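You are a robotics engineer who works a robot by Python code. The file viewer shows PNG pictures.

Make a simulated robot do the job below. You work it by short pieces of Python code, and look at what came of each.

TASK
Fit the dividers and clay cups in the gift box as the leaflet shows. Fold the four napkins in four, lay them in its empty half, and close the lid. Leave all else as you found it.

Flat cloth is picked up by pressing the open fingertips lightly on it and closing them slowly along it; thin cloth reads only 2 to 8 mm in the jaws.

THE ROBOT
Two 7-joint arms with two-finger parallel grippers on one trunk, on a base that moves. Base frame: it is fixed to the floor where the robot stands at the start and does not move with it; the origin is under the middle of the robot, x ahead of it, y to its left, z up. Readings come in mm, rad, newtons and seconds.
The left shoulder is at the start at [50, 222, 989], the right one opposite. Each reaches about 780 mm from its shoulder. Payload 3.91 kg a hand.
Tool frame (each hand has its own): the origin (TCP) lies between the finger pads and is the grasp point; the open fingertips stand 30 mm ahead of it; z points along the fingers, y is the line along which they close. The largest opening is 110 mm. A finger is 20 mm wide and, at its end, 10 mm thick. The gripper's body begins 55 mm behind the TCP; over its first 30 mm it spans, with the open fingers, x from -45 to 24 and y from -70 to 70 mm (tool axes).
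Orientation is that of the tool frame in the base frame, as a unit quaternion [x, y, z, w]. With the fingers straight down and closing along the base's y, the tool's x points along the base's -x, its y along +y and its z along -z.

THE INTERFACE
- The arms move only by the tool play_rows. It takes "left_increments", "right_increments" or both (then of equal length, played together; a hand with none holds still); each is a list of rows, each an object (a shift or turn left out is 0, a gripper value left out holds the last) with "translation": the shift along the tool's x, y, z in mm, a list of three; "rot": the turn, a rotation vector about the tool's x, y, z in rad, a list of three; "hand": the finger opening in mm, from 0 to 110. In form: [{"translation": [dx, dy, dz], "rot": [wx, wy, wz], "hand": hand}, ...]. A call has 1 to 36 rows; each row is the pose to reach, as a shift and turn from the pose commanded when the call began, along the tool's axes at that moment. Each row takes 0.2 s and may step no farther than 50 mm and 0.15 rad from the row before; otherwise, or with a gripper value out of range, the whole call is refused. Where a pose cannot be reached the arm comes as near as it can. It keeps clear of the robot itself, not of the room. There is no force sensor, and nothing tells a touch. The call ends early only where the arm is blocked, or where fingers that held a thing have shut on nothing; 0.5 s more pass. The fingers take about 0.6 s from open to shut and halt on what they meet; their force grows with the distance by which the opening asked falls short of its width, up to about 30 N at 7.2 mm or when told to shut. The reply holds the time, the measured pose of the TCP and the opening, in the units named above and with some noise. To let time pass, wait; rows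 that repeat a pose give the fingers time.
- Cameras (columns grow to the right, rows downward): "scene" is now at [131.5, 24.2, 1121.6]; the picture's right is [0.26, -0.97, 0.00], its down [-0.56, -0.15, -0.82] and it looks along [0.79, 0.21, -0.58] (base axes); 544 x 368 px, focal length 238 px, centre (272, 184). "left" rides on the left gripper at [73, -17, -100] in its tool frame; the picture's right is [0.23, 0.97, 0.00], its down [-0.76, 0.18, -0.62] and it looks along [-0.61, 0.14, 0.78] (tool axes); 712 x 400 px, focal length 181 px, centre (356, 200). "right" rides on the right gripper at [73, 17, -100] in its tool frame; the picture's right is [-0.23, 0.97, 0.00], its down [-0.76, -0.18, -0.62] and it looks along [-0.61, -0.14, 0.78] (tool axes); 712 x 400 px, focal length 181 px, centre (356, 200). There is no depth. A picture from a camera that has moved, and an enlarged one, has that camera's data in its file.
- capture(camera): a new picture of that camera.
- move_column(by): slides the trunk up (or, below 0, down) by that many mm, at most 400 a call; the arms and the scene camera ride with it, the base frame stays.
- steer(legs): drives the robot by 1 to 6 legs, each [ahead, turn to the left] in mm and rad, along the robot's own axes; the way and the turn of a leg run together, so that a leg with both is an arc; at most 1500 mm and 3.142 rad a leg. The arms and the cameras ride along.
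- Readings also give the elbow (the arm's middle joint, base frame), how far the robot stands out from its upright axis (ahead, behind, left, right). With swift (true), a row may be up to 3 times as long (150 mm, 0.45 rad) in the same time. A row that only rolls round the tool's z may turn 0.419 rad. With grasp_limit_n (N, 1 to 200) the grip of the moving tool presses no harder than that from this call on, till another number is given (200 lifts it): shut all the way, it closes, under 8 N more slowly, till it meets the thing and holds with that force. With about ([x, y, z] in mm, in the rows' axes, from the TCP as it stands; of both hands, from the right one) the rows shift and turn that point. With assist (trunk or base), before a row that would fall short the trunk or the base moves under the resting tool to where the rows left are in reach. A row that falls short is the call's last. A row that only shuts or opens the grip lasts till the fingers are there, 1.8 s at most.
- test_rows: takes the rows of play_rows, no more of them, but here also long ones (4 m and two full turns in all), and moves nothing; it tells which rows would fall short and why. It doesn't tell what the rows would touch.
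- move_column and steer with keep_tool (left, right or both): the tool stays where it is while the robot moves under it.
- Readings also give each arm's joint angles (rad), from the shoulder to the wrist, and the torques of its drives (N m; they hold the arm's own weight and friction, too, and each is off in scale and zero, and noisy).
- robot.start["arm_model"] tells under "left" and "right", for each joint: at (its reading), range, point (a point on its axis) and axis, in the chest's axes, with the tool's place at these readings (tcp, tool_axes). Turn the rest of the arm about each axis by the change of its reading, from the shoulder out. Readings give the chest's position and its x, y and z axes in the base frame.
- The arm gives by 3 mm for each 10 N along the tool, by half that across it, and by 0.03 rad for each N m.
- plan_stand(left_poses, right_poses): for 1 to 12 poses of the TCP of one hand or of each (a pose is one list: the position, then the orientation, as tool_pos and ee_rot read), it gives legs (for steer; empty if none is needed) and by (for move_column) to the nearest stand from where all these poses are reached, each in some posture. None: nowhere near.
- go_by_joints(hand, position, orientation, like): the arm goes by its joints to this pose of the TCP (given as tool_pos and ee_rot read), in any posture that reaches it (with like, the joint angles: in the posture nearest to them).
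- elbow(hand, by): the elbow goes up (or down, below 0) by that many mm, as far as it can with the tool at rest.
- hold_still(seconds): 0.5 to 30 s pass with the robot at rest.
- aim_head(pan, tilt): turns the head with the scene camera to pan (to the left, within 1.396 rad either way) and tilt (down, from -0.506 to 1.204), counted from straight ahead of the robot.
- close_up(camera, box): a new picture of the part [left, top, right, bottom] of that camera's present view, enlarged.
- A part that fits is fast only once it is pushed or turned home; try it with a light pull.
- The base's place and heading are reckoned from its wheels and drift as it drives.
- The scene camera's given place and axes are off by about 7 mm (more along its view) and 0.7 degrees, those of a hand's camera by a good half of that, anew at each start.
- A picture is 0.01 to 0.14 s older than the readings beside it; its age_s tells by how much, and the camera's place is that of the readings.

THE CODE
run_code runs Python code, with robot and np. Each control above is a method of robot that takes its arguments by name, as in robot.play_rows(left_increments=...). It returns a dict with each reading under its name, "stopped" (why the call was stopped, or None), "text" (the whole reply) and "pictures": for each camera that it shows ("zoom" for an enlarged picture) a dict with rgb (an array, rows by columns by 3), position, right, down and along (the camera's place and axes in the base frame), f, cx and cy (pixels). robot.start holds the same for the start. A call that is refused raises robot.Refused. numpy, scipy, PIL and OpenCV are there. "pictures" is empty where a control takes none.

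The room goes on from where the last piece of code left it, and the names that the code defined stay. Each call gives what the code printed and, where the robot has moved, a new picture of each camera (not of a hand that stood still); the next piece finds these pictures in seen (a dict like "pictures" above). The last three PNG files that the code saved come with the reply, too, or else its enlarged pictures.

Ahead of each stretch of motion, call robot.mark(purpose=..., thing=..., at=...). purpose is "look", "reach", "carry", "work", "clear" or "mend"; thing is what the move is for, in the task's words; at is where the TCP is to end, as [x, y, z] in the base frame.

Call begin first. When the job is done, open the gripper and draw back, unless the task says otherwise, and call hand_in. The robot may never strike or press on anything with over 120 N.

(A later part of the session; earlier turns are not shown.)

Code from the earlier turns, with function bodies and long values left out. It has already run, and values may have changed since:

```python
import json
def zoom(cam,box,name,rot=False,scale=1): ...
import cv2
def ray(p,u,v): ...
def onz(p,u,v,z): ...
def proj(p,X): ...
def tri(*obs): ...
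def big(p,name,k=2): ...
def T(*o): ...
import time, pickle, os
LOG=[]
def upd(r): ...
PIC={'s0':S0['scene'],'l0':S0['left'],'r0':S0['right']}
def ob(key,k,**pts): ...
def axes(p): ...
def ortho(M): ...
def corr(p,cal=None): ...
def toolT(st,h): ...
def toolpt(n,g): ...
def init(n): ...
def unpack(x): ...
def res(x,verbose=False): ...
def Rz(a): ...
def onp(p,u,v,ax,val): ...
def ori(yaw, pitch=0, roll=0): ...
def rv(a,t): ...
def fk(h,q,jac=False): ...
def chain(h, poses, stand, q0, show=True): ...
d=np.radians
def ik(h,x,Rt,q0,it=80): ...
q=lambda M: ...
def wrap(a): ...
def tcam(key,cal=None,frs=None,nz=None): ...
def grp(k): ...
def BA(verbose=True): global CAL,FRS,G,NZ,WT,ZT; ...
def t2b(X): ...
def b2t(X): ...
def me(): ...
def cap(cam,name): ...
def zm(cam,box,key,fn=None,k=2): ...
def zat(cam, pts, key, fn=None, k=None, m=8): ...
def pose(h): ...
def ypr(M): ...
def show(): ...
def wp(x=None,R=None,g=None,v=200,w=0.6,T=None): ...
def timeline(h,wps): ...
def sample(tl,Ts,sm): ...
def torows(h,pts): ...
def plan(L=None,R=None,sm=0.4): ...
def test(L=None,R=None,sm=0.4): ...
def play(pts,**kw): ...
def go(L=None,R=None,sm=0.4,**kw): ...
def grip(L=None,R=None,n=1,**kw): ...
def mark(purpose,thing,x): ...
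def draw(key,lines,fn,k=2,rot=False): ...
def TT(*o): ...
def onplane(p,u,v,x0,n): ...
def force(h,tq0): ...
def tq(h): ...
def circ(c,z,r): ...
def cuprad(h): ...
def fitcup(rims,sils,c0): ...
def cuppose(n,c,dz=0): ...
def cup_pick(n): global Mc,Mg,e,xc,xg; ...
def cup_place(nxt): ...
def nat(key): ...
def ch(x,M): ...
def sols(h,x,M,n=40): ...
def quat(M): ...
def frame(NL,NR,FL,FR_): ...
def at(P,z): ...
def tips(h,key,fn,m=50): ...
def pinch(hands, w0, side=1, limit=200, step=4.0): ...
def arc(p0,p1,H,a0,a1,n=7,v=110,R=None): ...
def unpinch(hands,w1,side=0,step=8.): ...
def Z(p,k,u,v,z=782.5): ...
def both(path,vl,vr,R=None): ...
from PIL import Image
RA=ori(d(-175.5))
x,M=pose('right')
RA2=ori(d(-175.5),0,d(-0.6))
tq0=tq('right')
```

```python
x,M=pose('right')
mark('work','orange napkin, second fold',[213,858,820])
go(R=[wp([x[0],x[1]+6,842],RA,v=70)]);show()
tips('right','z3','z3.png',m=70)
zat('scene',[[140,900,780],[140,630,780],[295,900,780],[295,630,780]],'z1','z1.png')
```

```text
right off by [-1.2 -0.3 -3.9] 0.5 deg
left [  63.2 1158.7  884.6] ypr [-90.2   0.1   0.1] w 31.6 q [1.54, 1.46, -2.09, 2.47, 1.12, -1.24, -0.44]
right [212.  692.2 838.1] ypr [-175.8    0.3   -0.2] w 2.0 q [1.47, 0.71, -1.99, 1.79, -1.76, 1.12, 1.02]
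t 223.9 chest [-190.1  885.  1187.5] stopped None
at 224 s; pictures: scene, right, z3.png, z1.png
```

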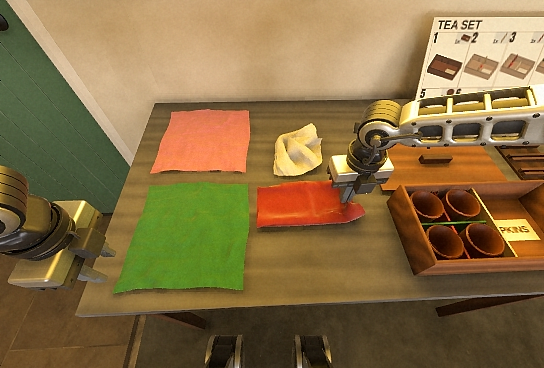

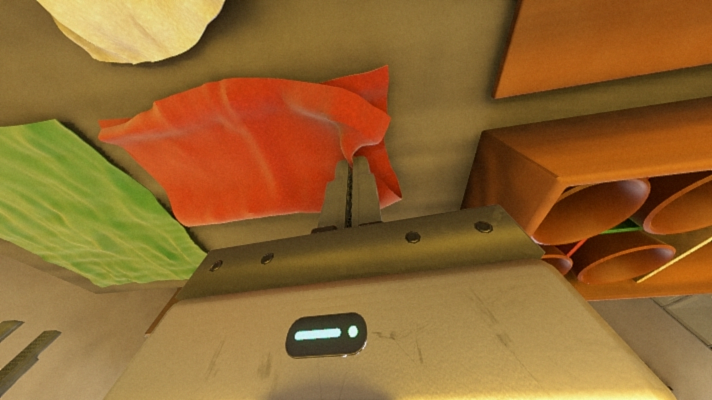

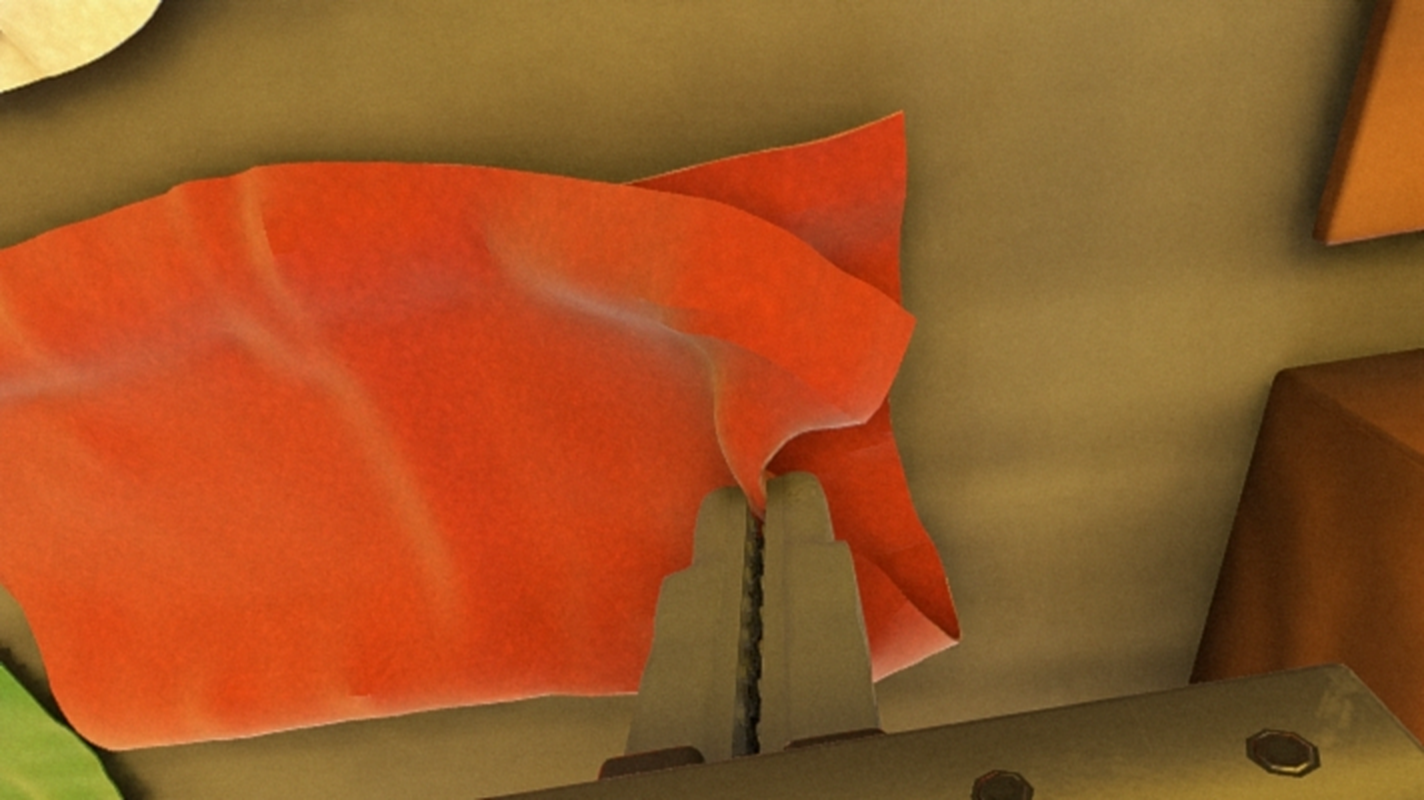

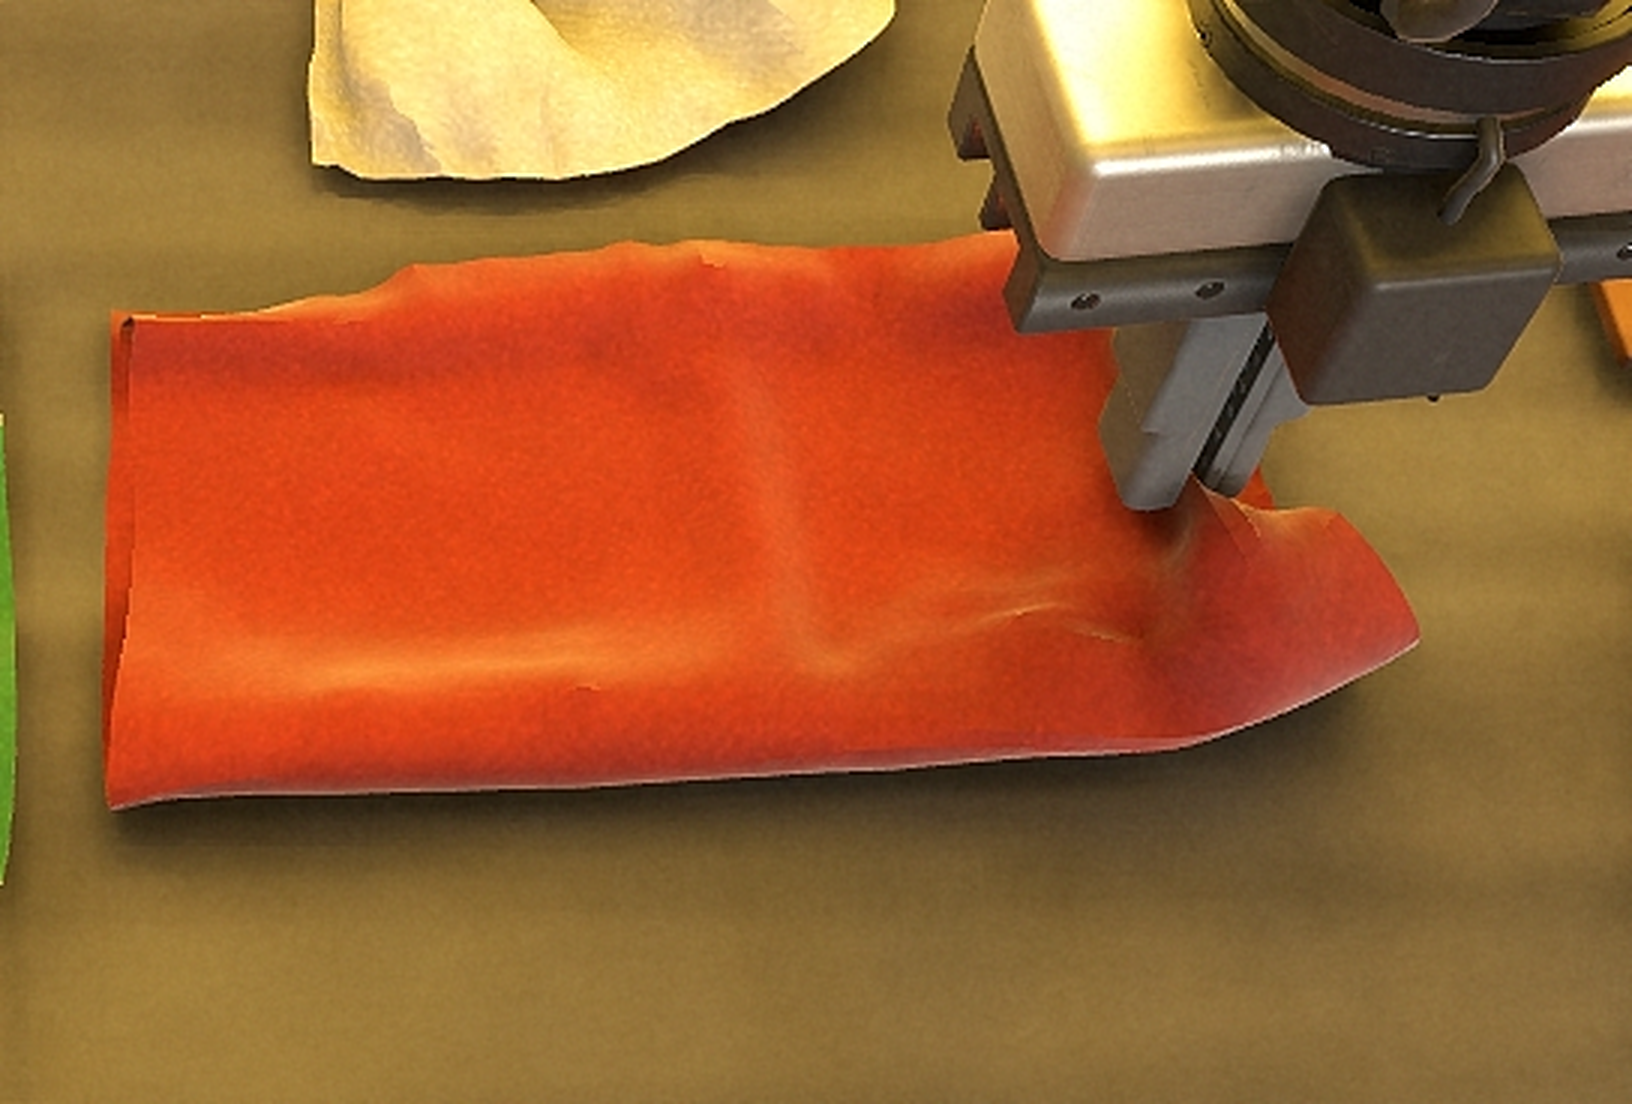

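```python
print(type(LOG),len(LOG)); print(LOG[-1] if not isinstance(LOG[-1],dict) else {k:(v if k not in('text','pictures') else None) for k,v in LOG[-1].items()})
print(list(PIC.keys()))
print(os.listdir('.'))
for h in ('left','right'): print([j['range'] for j in robot.start['arm_model'][h]['joints']] if 'joints' in robot.start['arm_model'][h] else robot.start['arm_model'][h])
```

```text
<class 'list'> 0
Traceback (most recent call last):
  File "code88", line 1, in <module>
    print(type(LOG),len(LOG)); print(LOG[-1] if not isinstance(LOG[-1],dict) else {k:(v if k not in('text','pictures') else None) for k,v in LOG[-1].items()})
                                                               ~~~^^^^
IndexError: list index out of range
at 224 s; pictures: none, as the robot has not moved
```

```python
for k_,p_ in PIC.items():
    st=p_.get('st',{})
    print(k_,p_.get('cam'),st.get('time',st.get('t')),st.get('left_gripper_width'),st.get('right_gripper_width'),end=' | ')
print()
print(os.listdir('.'))
print(json.dumps(robot.start['arm_model']['right'])[:1500])
```

```text
s0 scene None 110.0 110.0 | l0 left None 110.0 110.0 | r0 right None 110.0 110.0 | s1 scene None 110.0 110.0 | l1 left None 110.0 110.0 | r1 right None 110.0 110.0 | s1_leaf scene None 110.0 110.0 | s1_box scene None 110.0 110.0 | s1_cups scene None 110.0 110.0 | r1_a right None 110.0 110.0 | r1_b right None 110.0 110.0 | l1_a left None 110.0 110.0 | s1_nap scene None 110.0 110.0 | s1_rg scene None 110.0 110.0 | s1_lg scene None 110.0 110.0 | r1_g right None 110.0 110.0 | l1_g left None 110.0 110.0 | l1_b left None 110.0 110.0 | s2 scene None 110.0 110.0 | tmp scene None 31.6 2.0 | s3 scene None 110.0 110.0 | l3 left None 110.0 110.0 | r3 right None 110.0 110.0 | s3_leaf scene None 110.0 110.0 | s3_box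 scene None 110.0 110.0 | s3_cups scene None 110.0 110.0 | r3_box right None 110.0 110.0 | r3_cups right None 110.0 110.0 | l3_box left None 110.0 110.0 | l3_nap left None 110.0 110.0 | l3_y left None 110.0 110.0 | s3_nap scene None 110.0 110.0 | r4_a right None 110.0 26.1 | r4_b right None 110.0 26.1 | s4_a scene None 110.0 26.1 | r5_a right None 110.0 3.5 | s5_a scene None 110.0 3.5 | r5_b right None 110.0 3.5 | r5_c right None 110.0 3.5 | r6_a right None 110.0 3.5 | s6_a scene None 110.0 3.5 | r7_a right None 110.0 3.5 | r8_a right None 110.0 24.6 | s8_a scene None 110.0 24.6 | r9_a right None 110.0 3.5 | s9_a scene None 110.0 3.5 | r9_b right None 110.0 3.5 | r10_a right None 110.0 3.5 | r11_a right None 110.0 23.8 | s11_a scene None 110.0 23.8 | r12_a right None 110.0 2.7 | s12_a scene None 110.0 2.7 | r13_a right None 110.0 2.7 | s13_a scene None 110.0 2.7 | r14_a right None 110.0 21.8 | s14_a scene None 110.0 21.8 | r15_a right None 110.0 5.1 | s15_a scene None 110.0 5.1 | r16_a right None 110.0 5.1 | s16_a scene None 110.0 5.1 | r17_a right None 110.0 5.1 | s17_a scene None 110.0 5.1 | r18_a right None 110.0 21.8 | s18_a scene None 110.0 21.8 | rcFR right None 110.0 5.5 | scFR scene None 110.0 5.5 | rpFL right None 110.0 22.2 | spFL scene None 110.0 22.2 | rcFL right None 110.0 5.1 | scFL scene None 110.0 5.1 | rpNR right None 110.0 21.8 | spNR scene None 110.0 21.8 | rcNR right None 110.0 5.9 | scNR scene None 110.0 5.9 | s20_a scene None 110.0 33.9 | r20 right None 110.0 33.9 | l20_a left None 110.0 33.9 | s21 scene None 110.0 33.9 | l21 left None 110.0 33.9 | r21 right None 110.0 33.9 | s21_a scene None 110.0 33.9 | l21_a left None 110.0 33.9 | r21_a right None 110.0 33.9 | l21_y left None 110.0 33.9 | l23_a left None 32.4 30.8 | r23_a right None 32.4 30.8 | l24_a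 left None 32.4 30.8 | r24_a right None 32.4 30.8 | l25_a left None 2.0 2.0 | r25_a right None 2.0 2.0 | l26 left None 2.0 2.0 | r26 right None 2.0 2.0 | l26_a left None 2.0 2.0 | r26_a right None 2.0 2.0 | s26_a scene None 2.0 2.0 | l27_a left None 41.7 42.1 | r27_a right None 41.7 42.1 | s27_a scene None 41.7 42.1 | l28_a left None 41.7 42.1 | r28_a right None 41.7 42.1 | s28_a scene None 41.7 42.1 | r29_a right None 32.0 48.0 | s29_a scene None 32.0 48.0 | r30_a right None 32.0 8.6 | s30_a scene None 32.0 8.6 | r31_a right None 32.0 8.6 | s31_a scene None 32.0 8.6 | l31_a left None 32.0 8.6 | r31_b right None 32.0 8.6 | s32_a scene None 32.0 31.6 | l32_a left None 32.0 31.6 | r32_a right None 32.0 31.6 | l33_a left None 2.0 2.0 | r33_a right None 2.0 2.0 | s34_a scene None 2.0 2.0 | s35_a scene None 2.0 2.0 | l35_a left None 2.0 2.0 | r35_a right None 2.0 2.0 | s36_a scene None 2.0 2.0 | l36_a left None 2.0 2.0 | r36_a right None 2.0 2.0 | s scene None 2.0 2.0 | l left None 2.0 2.0 | r right None 2.0 2.0 | z1 scene None 31.6 2.0 | z2 right None 31.6 33.9 | z3 right None 31.6 2.0 | 
['now.json', '.link', 'r.png', '.new', 'a.png', '.mark', 'c.png', 's.png', 'tmp.png', '.shown', 'z3.png', 'z1.png', 'l.png', 'printed.txt', 'pics', 'z2.png', 'b.png']
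{"at": [2.09265, 0.35273, -1.67377, 1.63241, -1.07879, 1.62193, -1.87431], "range": [[-1.15192, 2.96706], [-0.40143, 2.56563], [-2.56563, 2.56563], [0.03491, 2.51327], [-2.86234, 2.86234], [-2.00713, 2.00713], [-3.00197, 3.00197]], "point": [[50.0, -157.8, 0.0], [50.0, -222.2, 0.0], [122.6, -253.1, 41.8], [299.1, -306.4, 140.9], [343.2, -224.3, 155.2], [401.7, -37.7, 165.7], [401.7, -37.6, 110.7]], "axis": [[0.0, -1.0, 0.0], [0.4985, 0.0, -0.8669], [0.8135, -0.3455, 0.4678], [-0.4651, 0.0964, 0.88], [0.2983, 0.953, 0.0533], [-0.9543, 0.2988, -0.0003], [0.0009, 0.002, -1.0]], "slides": [false, false, false, false, false, false, false], "tcp": [401.8, -37.3, -24.3], "tool_axes": [[-1.0, -0.0001, -0.0009], [-0.0001, 1.0, 0.002], [0.0009, 0.002, -1.0]]}
at 224 s; pictures: none, as the robot has not moved
```

```python
def mont(keys,fn):
    ims=[cv2.resize(PIC[k]['rgb'],(800,500),interpolation=cv2.INTER_CUBIC) for k in keys]
    if len(ims)%2: ims.append(ims[0]*0)
    Image.fromarray(np.vstack([np.hstack(ims[i:i+2]) for i in range(0,len(ims),2)])).save(fn)
mont(['r29_a','s29_a','r30_a','s30_a'],'a.png');mont(['r31_a','s31_a','l31_a','r31_b'],'b.png');mont(['l25_a','r25_a','l26_a','r26_a'],'c.png')
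for k in ['r29_a','r30_a','r31_a']: print(k,b2t(np.array(PIC[k]['st']['right_tool_pos'])))
```

```text
r29_a [222.7 751.9 833.5]
r30_a [222.9 753.5 811.7]
r31_a [221.5 752.8 946.8]
at 224 s; pictures: a.png, b.png, c.png
```

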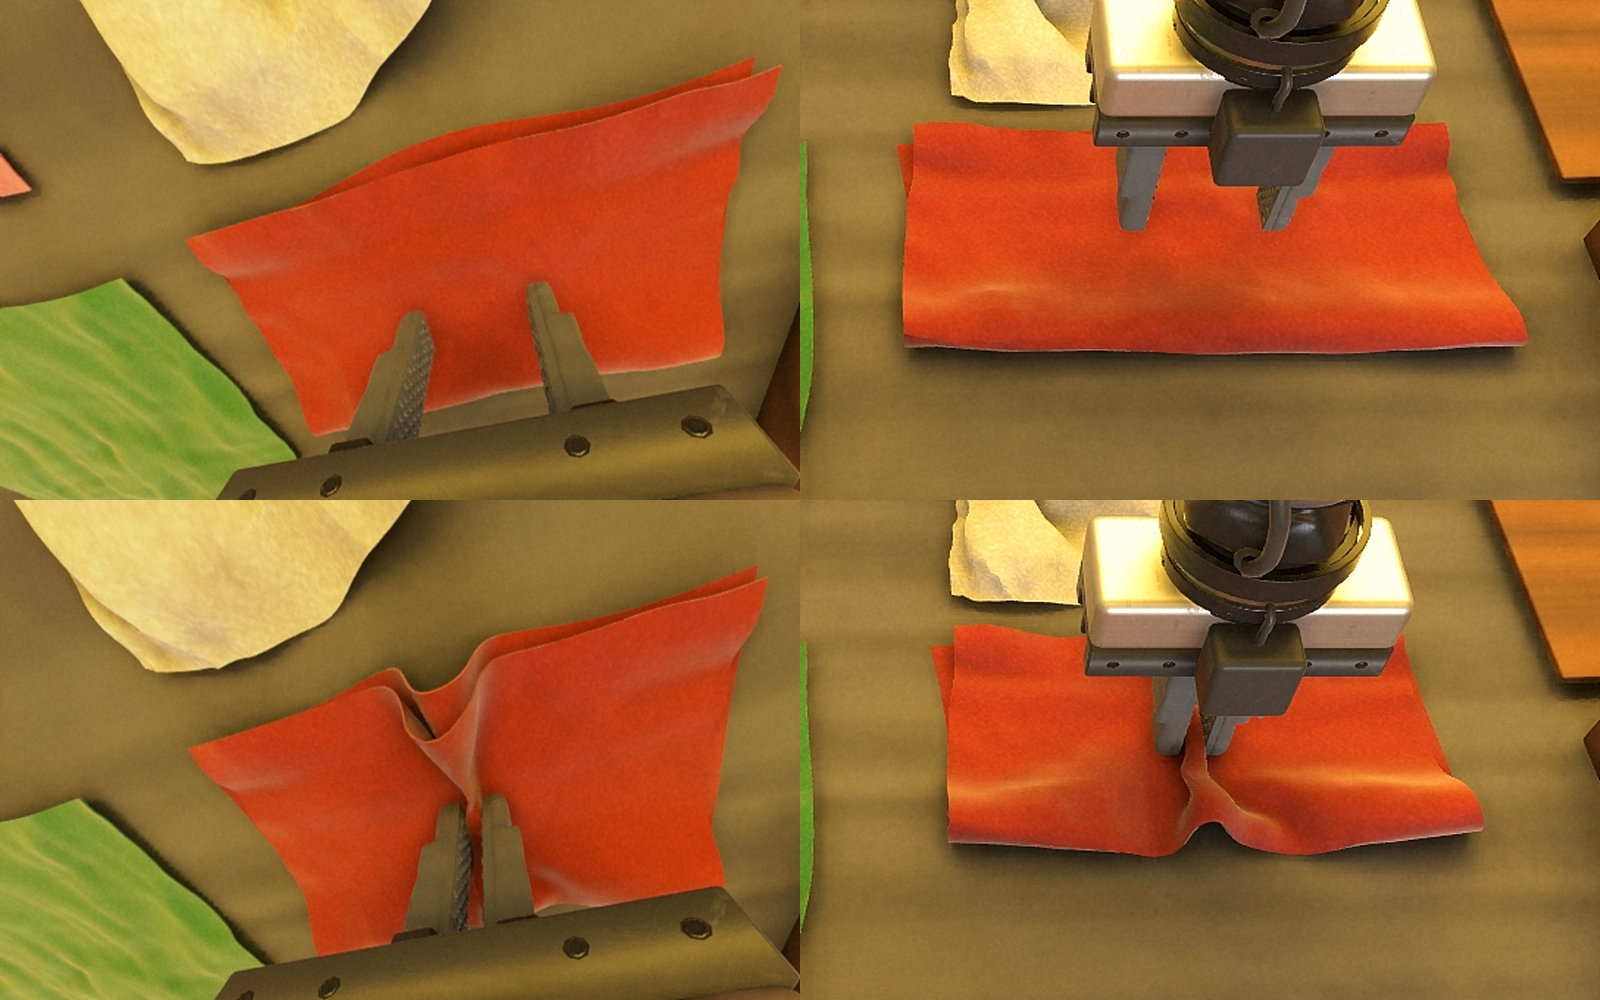

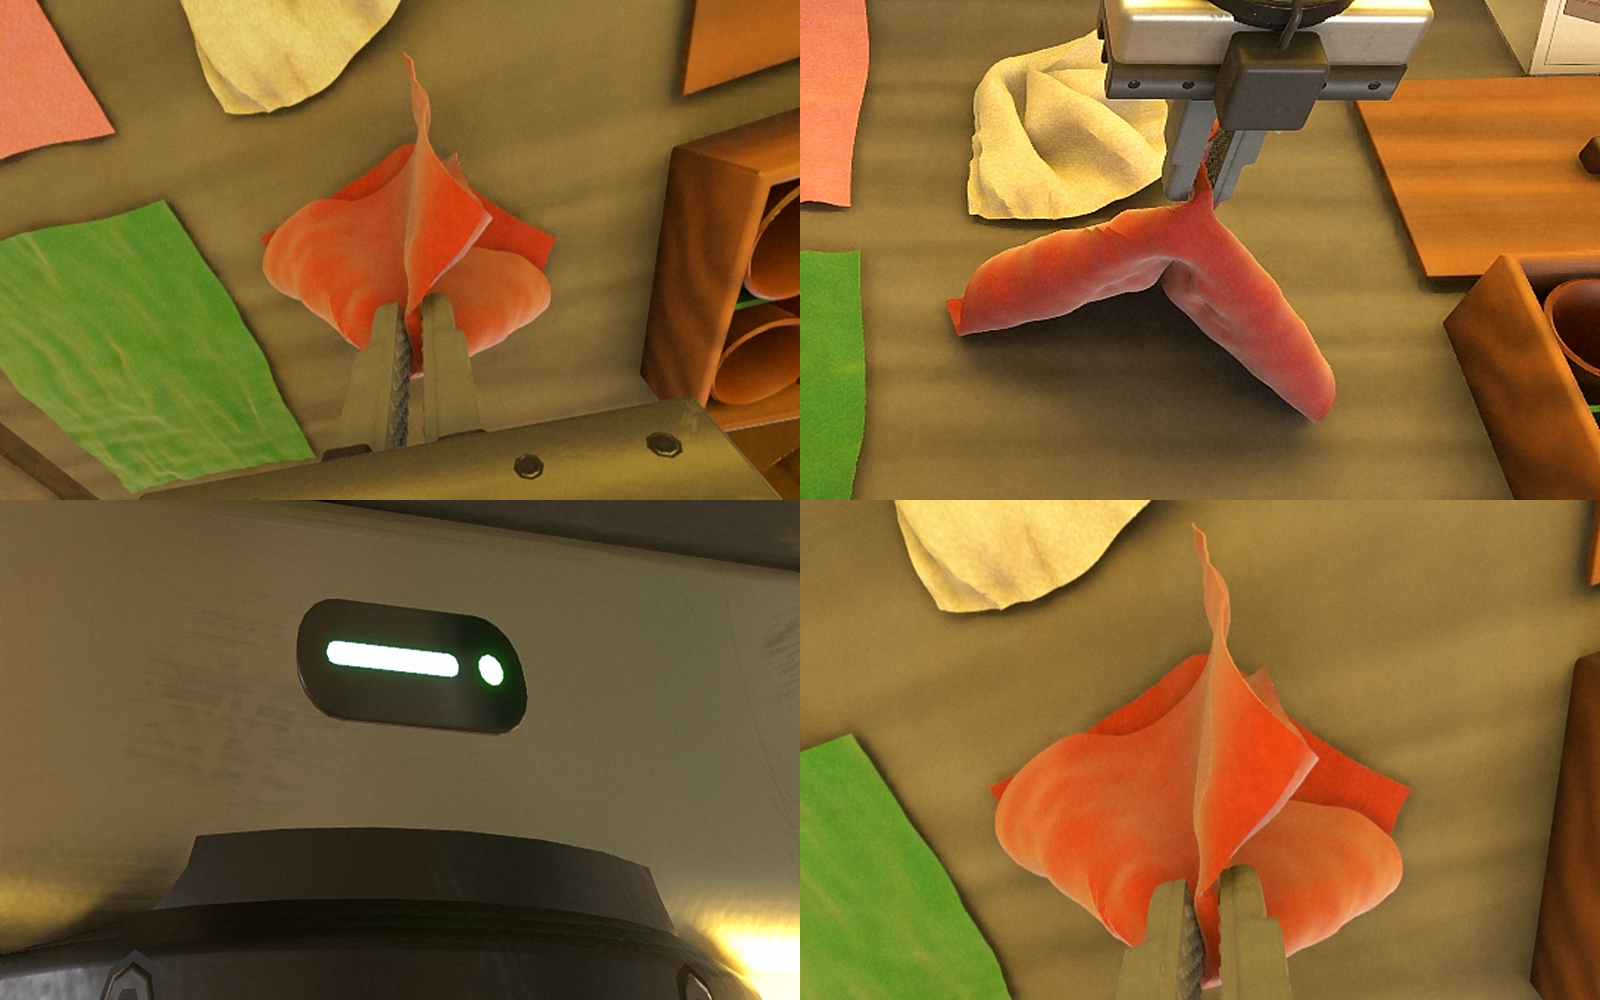

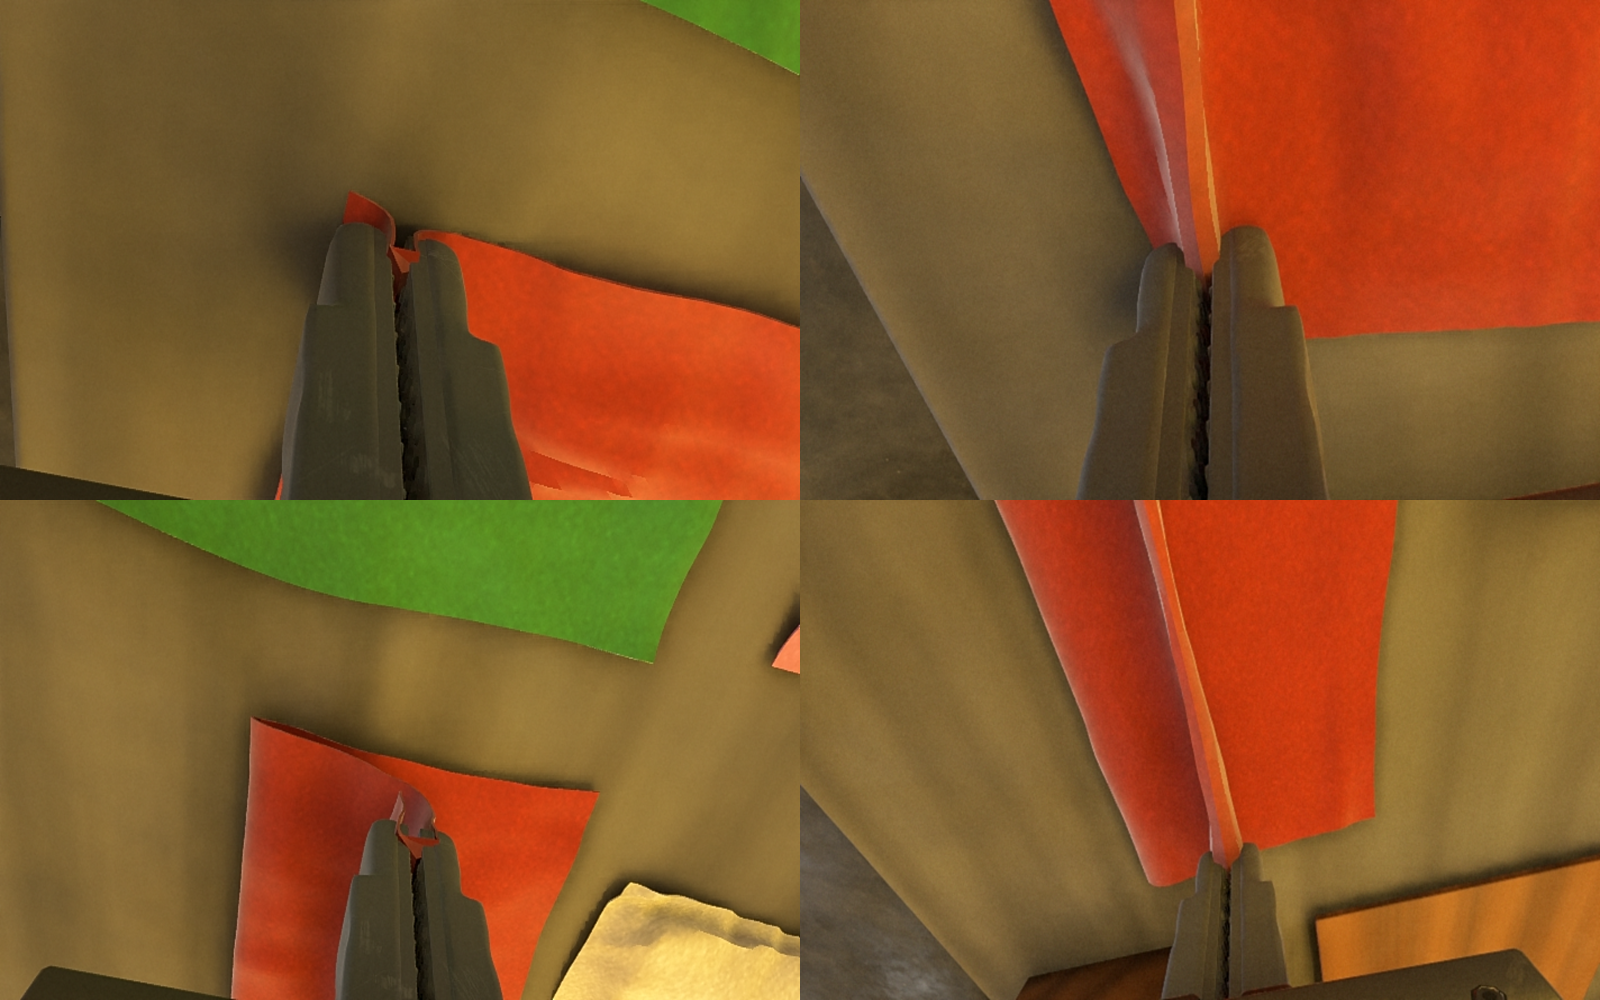

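```python
big(PIC['r31_b'],'a.png',2);big(PIC['s31_a'],'b.png',3);big(PIC['r30_a'],'c.png',2)
```

```text
at 224 s; pictures: a.png, b.png, c.png
```

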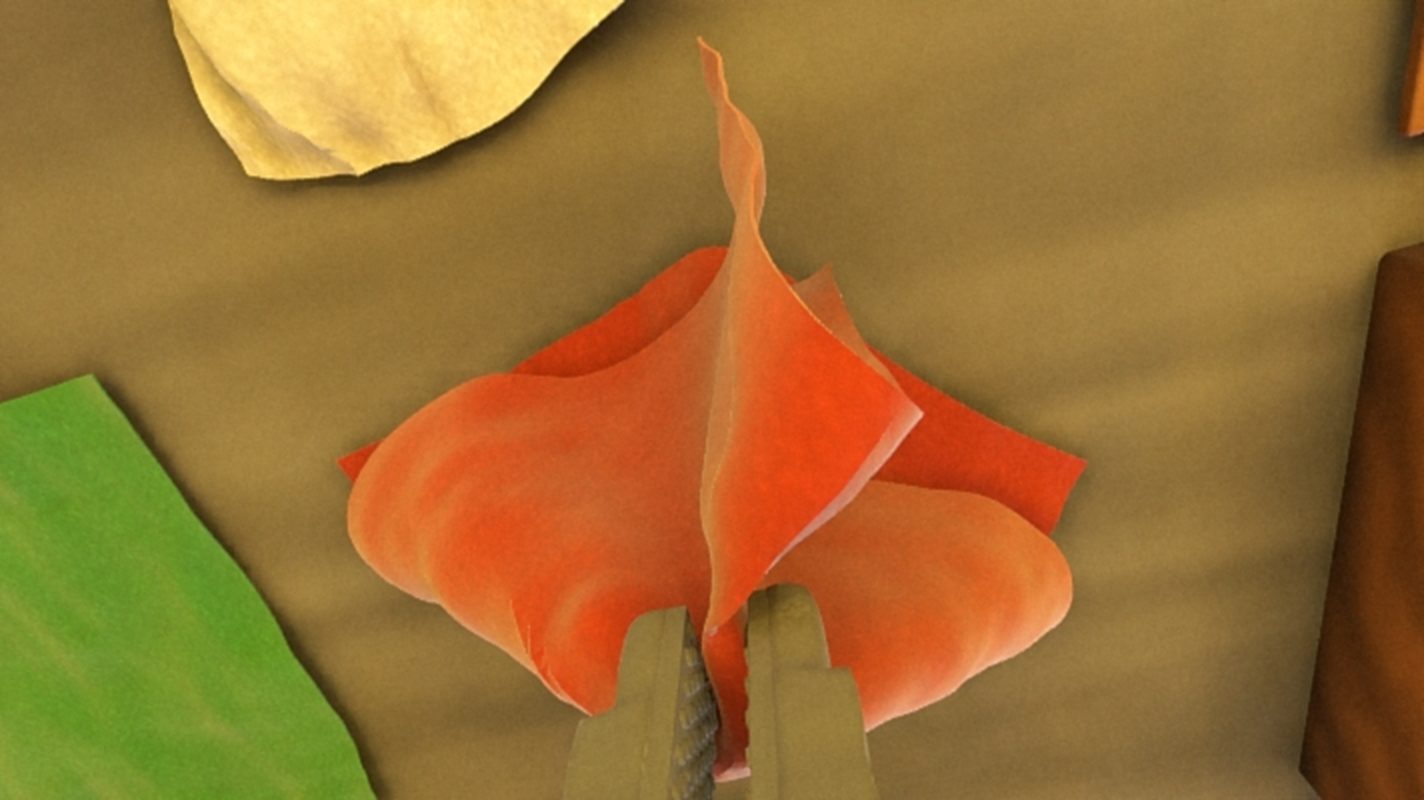

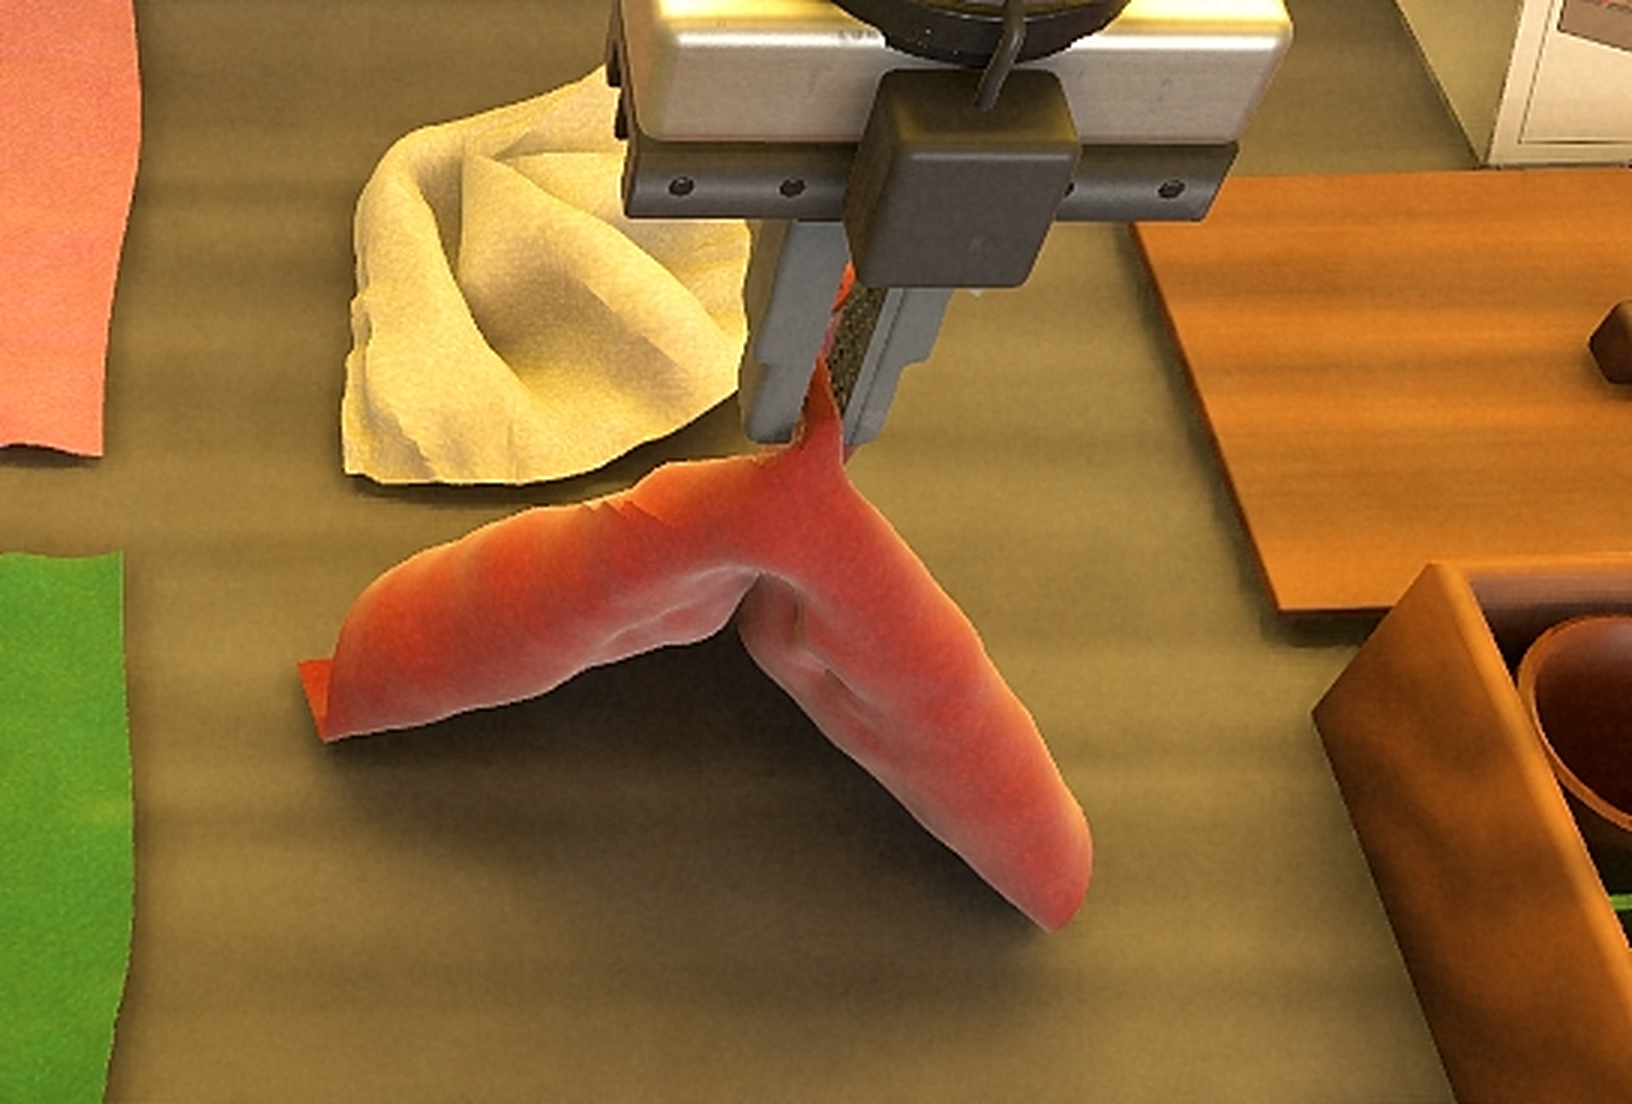

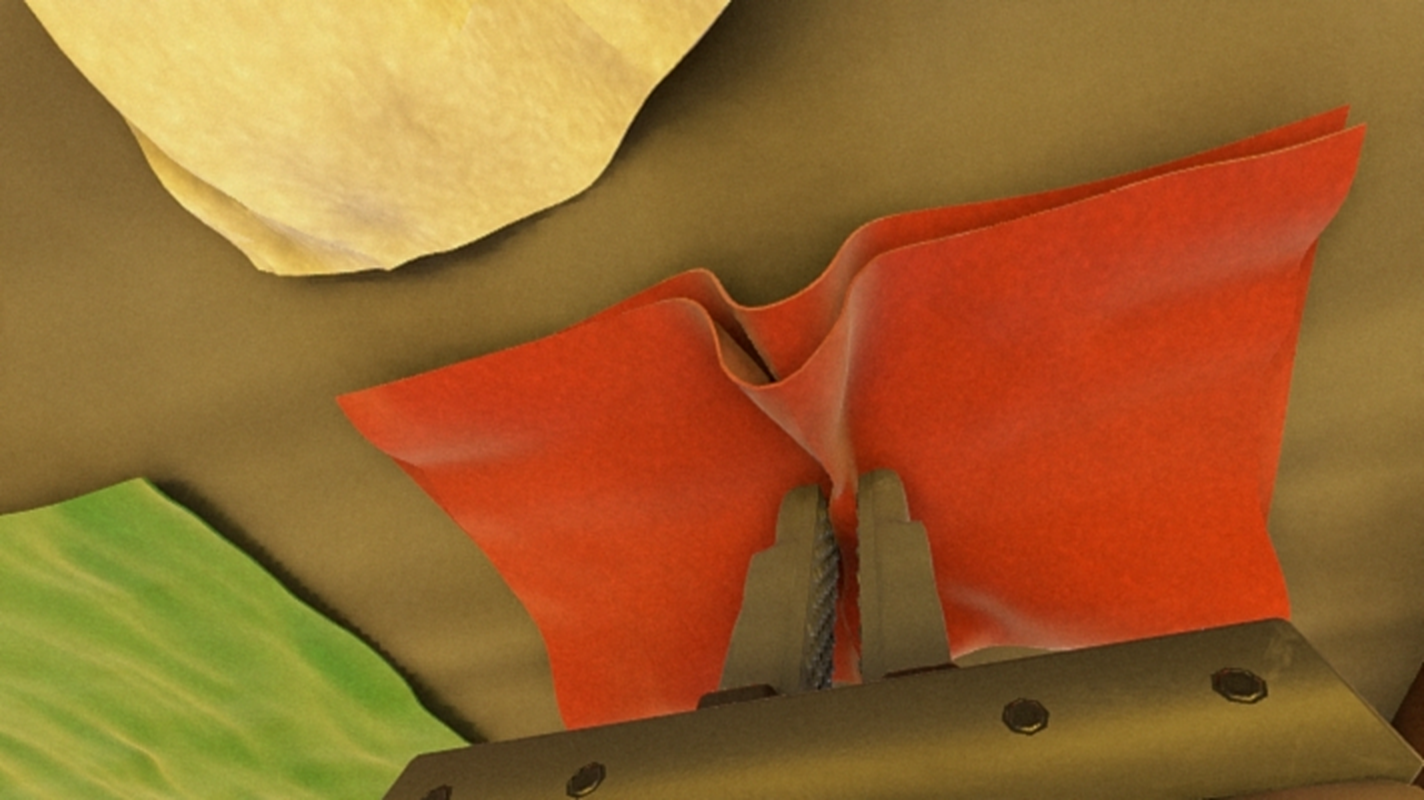

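```python
mark('mend','orange napkin, right end',[213,668,811])
go(R=[wp([213,687,822],RA,v=70),wp([213,686,809.5],RA,v=50)])
unpinch(['right'],38,side=1,step=6)
x,M=pose('right');print(x)
R2=ori(d(-180))
mark('reach','orange napkin, middle',[207,765,809])
go(R=[wp([x[0],x[1]-1,840],RA,v=90),wp([210,715,862],ori(d(-178)),70,v=150),wp([207,765,850],R2,90,v=130)]);show()
tips('right','z3','z3.png',m=130)
zat('scene',[[140,900,780],[140,630,780],[295,900,780],[295,630,780]],'z1','z1.png')
```

```text
right off by [-0.2  1.   2.3] 0.4 deg
width 31.6 37.4 None
[215.2 669.8 811.8]
right off by [-0.2 -0.7 -2.6] 0.2 deg
left [  63.2 1158.7  884.4] ypr [-90.2   0.1   0.1] w 31.6 q [1.53, 1.45, -2.09, 2.47, 1.12, -1.24, -0.44]
right [206.8 764.3 847.4] ypr [-180.    -0.     0.2] w 90.1 q [1.48, 0.51, -1.96, 1.78, -1.75, 1.16, 1.27]
t 228.7 chest [-190.   885.1 1188. ] stopped None
at 229 s; pictures: scene, right, z3.png, z1.png
```

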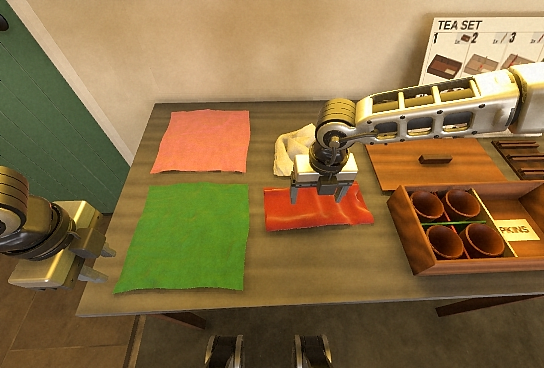

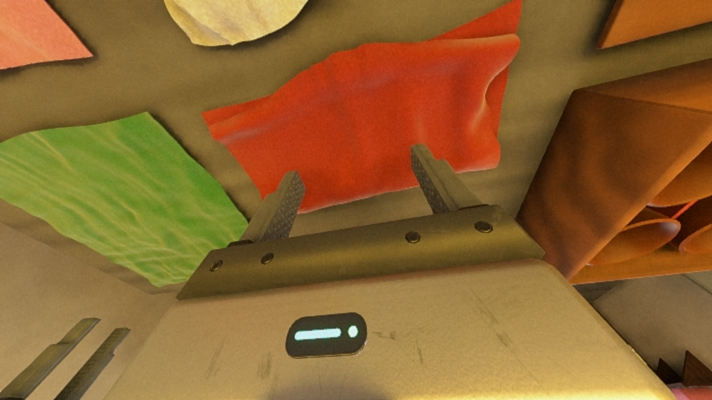

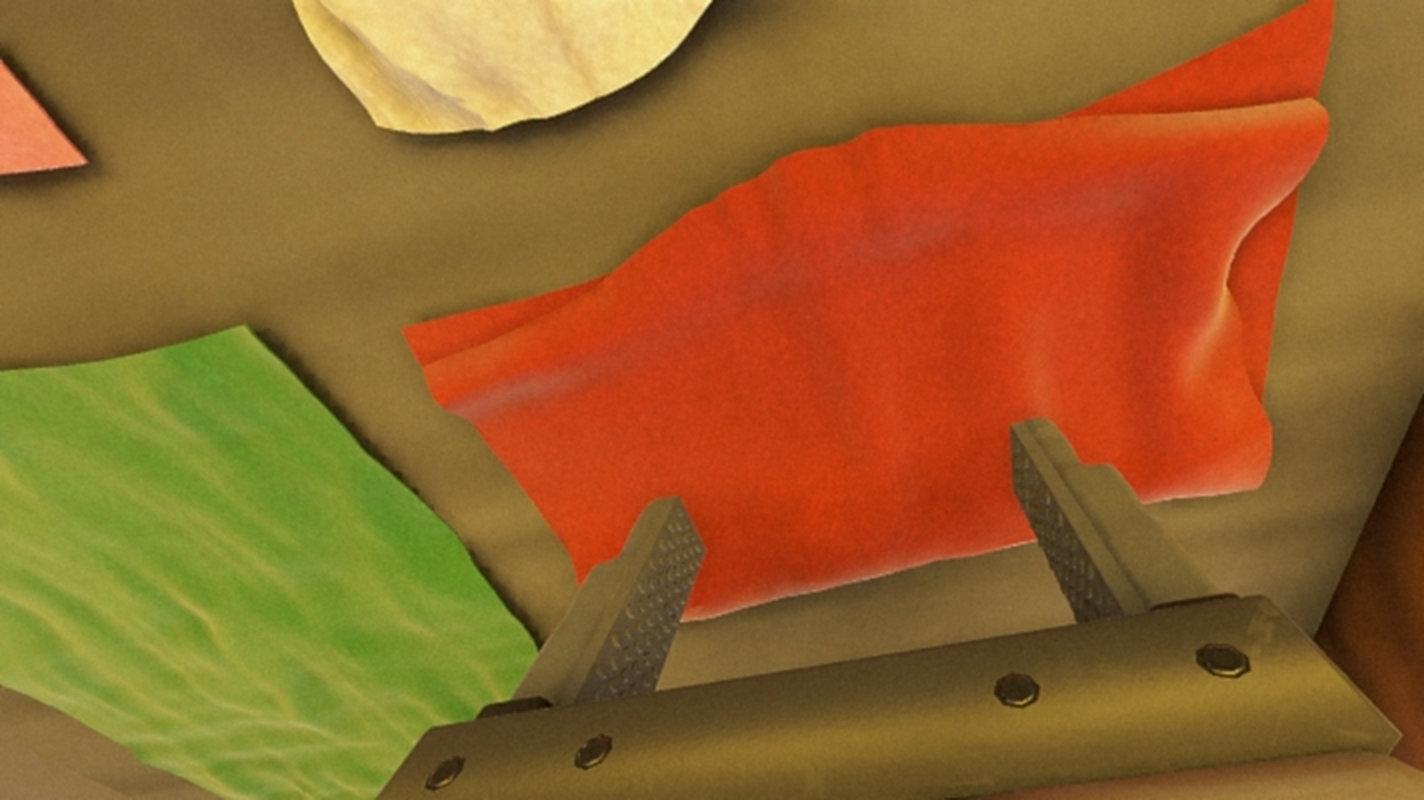

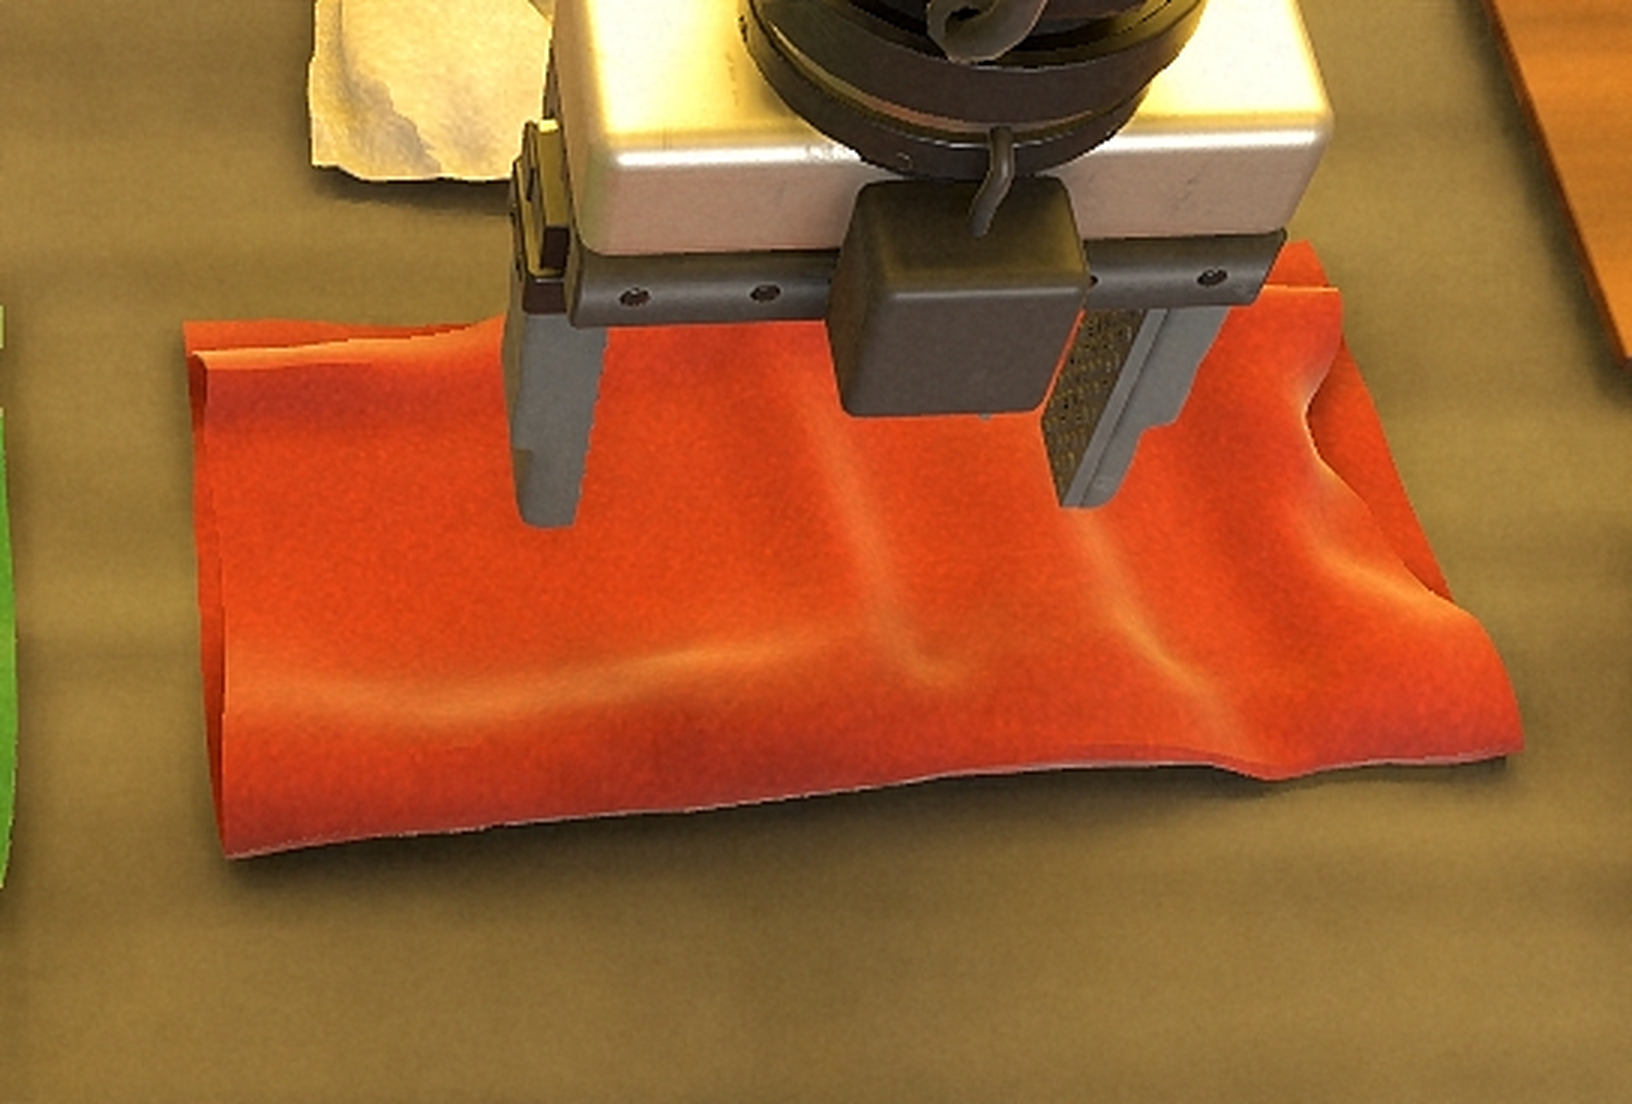

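```python
s_=tcam('z1');r_=tcam('z3')
NL=Z(s_,3,227,857,786);NR=Z(s_,3,1522,750,786);FL=Z(s_,3,184,322);FRr=Z(s_,3,1308,242)
print(NL,NR,FL,FRr,Z(r_,2,403,329),Z(r_,2,1263,487,786),Z(r_,2,1275,330))
eu,ev,an=frame(NL,NR,FL,FRr);print(np.degrees(an) if abs(an)<1 else an,(NL+NR)/2,(FL+FRr)/2)
```

```text
[146.5 876.  786. ] [158.1 630.  786. ] [268.3 880.9 782.5] [279.9 639.3 782.5] [268.2 882.8 782.5] [158.9 629.4 786. ] [211.  636.2 782.5]
2.7269705251220664 [152.3 753.  786. ] [274.1 760.1 782.5]
at 229 s; pictures: none, as the robot has not moved
```

```python
R2=ori(d(-177))
tq0=tq('right')
go(R=[wp([204,756.5,822],R2,90,v=90),wp([204,756.5,808],R2,90,v=45)]);print(force('right',tq0));show()
mark('work','orange napkin, second fold',[204,756.5,811])
pinch(['right'],90,side=0);show()
tips('right','z3','z3.png',m=100)
zat('scene',[[140,870,780],[140,650,780],[295,870,780],[295,650,780]],'z1','z1.png')
zat('left',[[140,850,780],[140,680,780],[295,850,780],[295,680,840]],'z2','z2.png')
```

```text
right off by [-0.1 -0.1  3.6] 0.3 deg
[  2.1   1.8 -11.5]
left [  62.7 1158.8  884.5] ypr [-90.2   0.1   0.2] w 31.6 q [1.53, 1.45, -2.09, 2.47, 1.11, -1.24, -0.44]
right [203.9 756.4 811.6] ypr [-177.2   -0.1   -0.1] w 90.1 q [1.41, 0.51, -2.0, 1.72, -1.82, 1.1, 1.21]
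t 230.1 chest [-190.8  885.1 1188.2] stopped None
width 31.6 6.2 None
left [  62.8 1158.9  884.5] ypr [-90.2   0.1   0.1] w 31.6 q [1.53, 1.45, -2.09, 2.47, 1.12, -1.24, -0.44]
right [204.2 757.1 811.7] ypr [-176.9   -0.5   -0.2] w 6.2 q [1.4, 0.52, -2.0, 1.73, -1.82, 1.09, 1.21]
t 243.9 chest [-190.6  885.2 1188. ] stopped None
at 244 s; pictures: scene, right, z3.png, z1.png, z2.png
```

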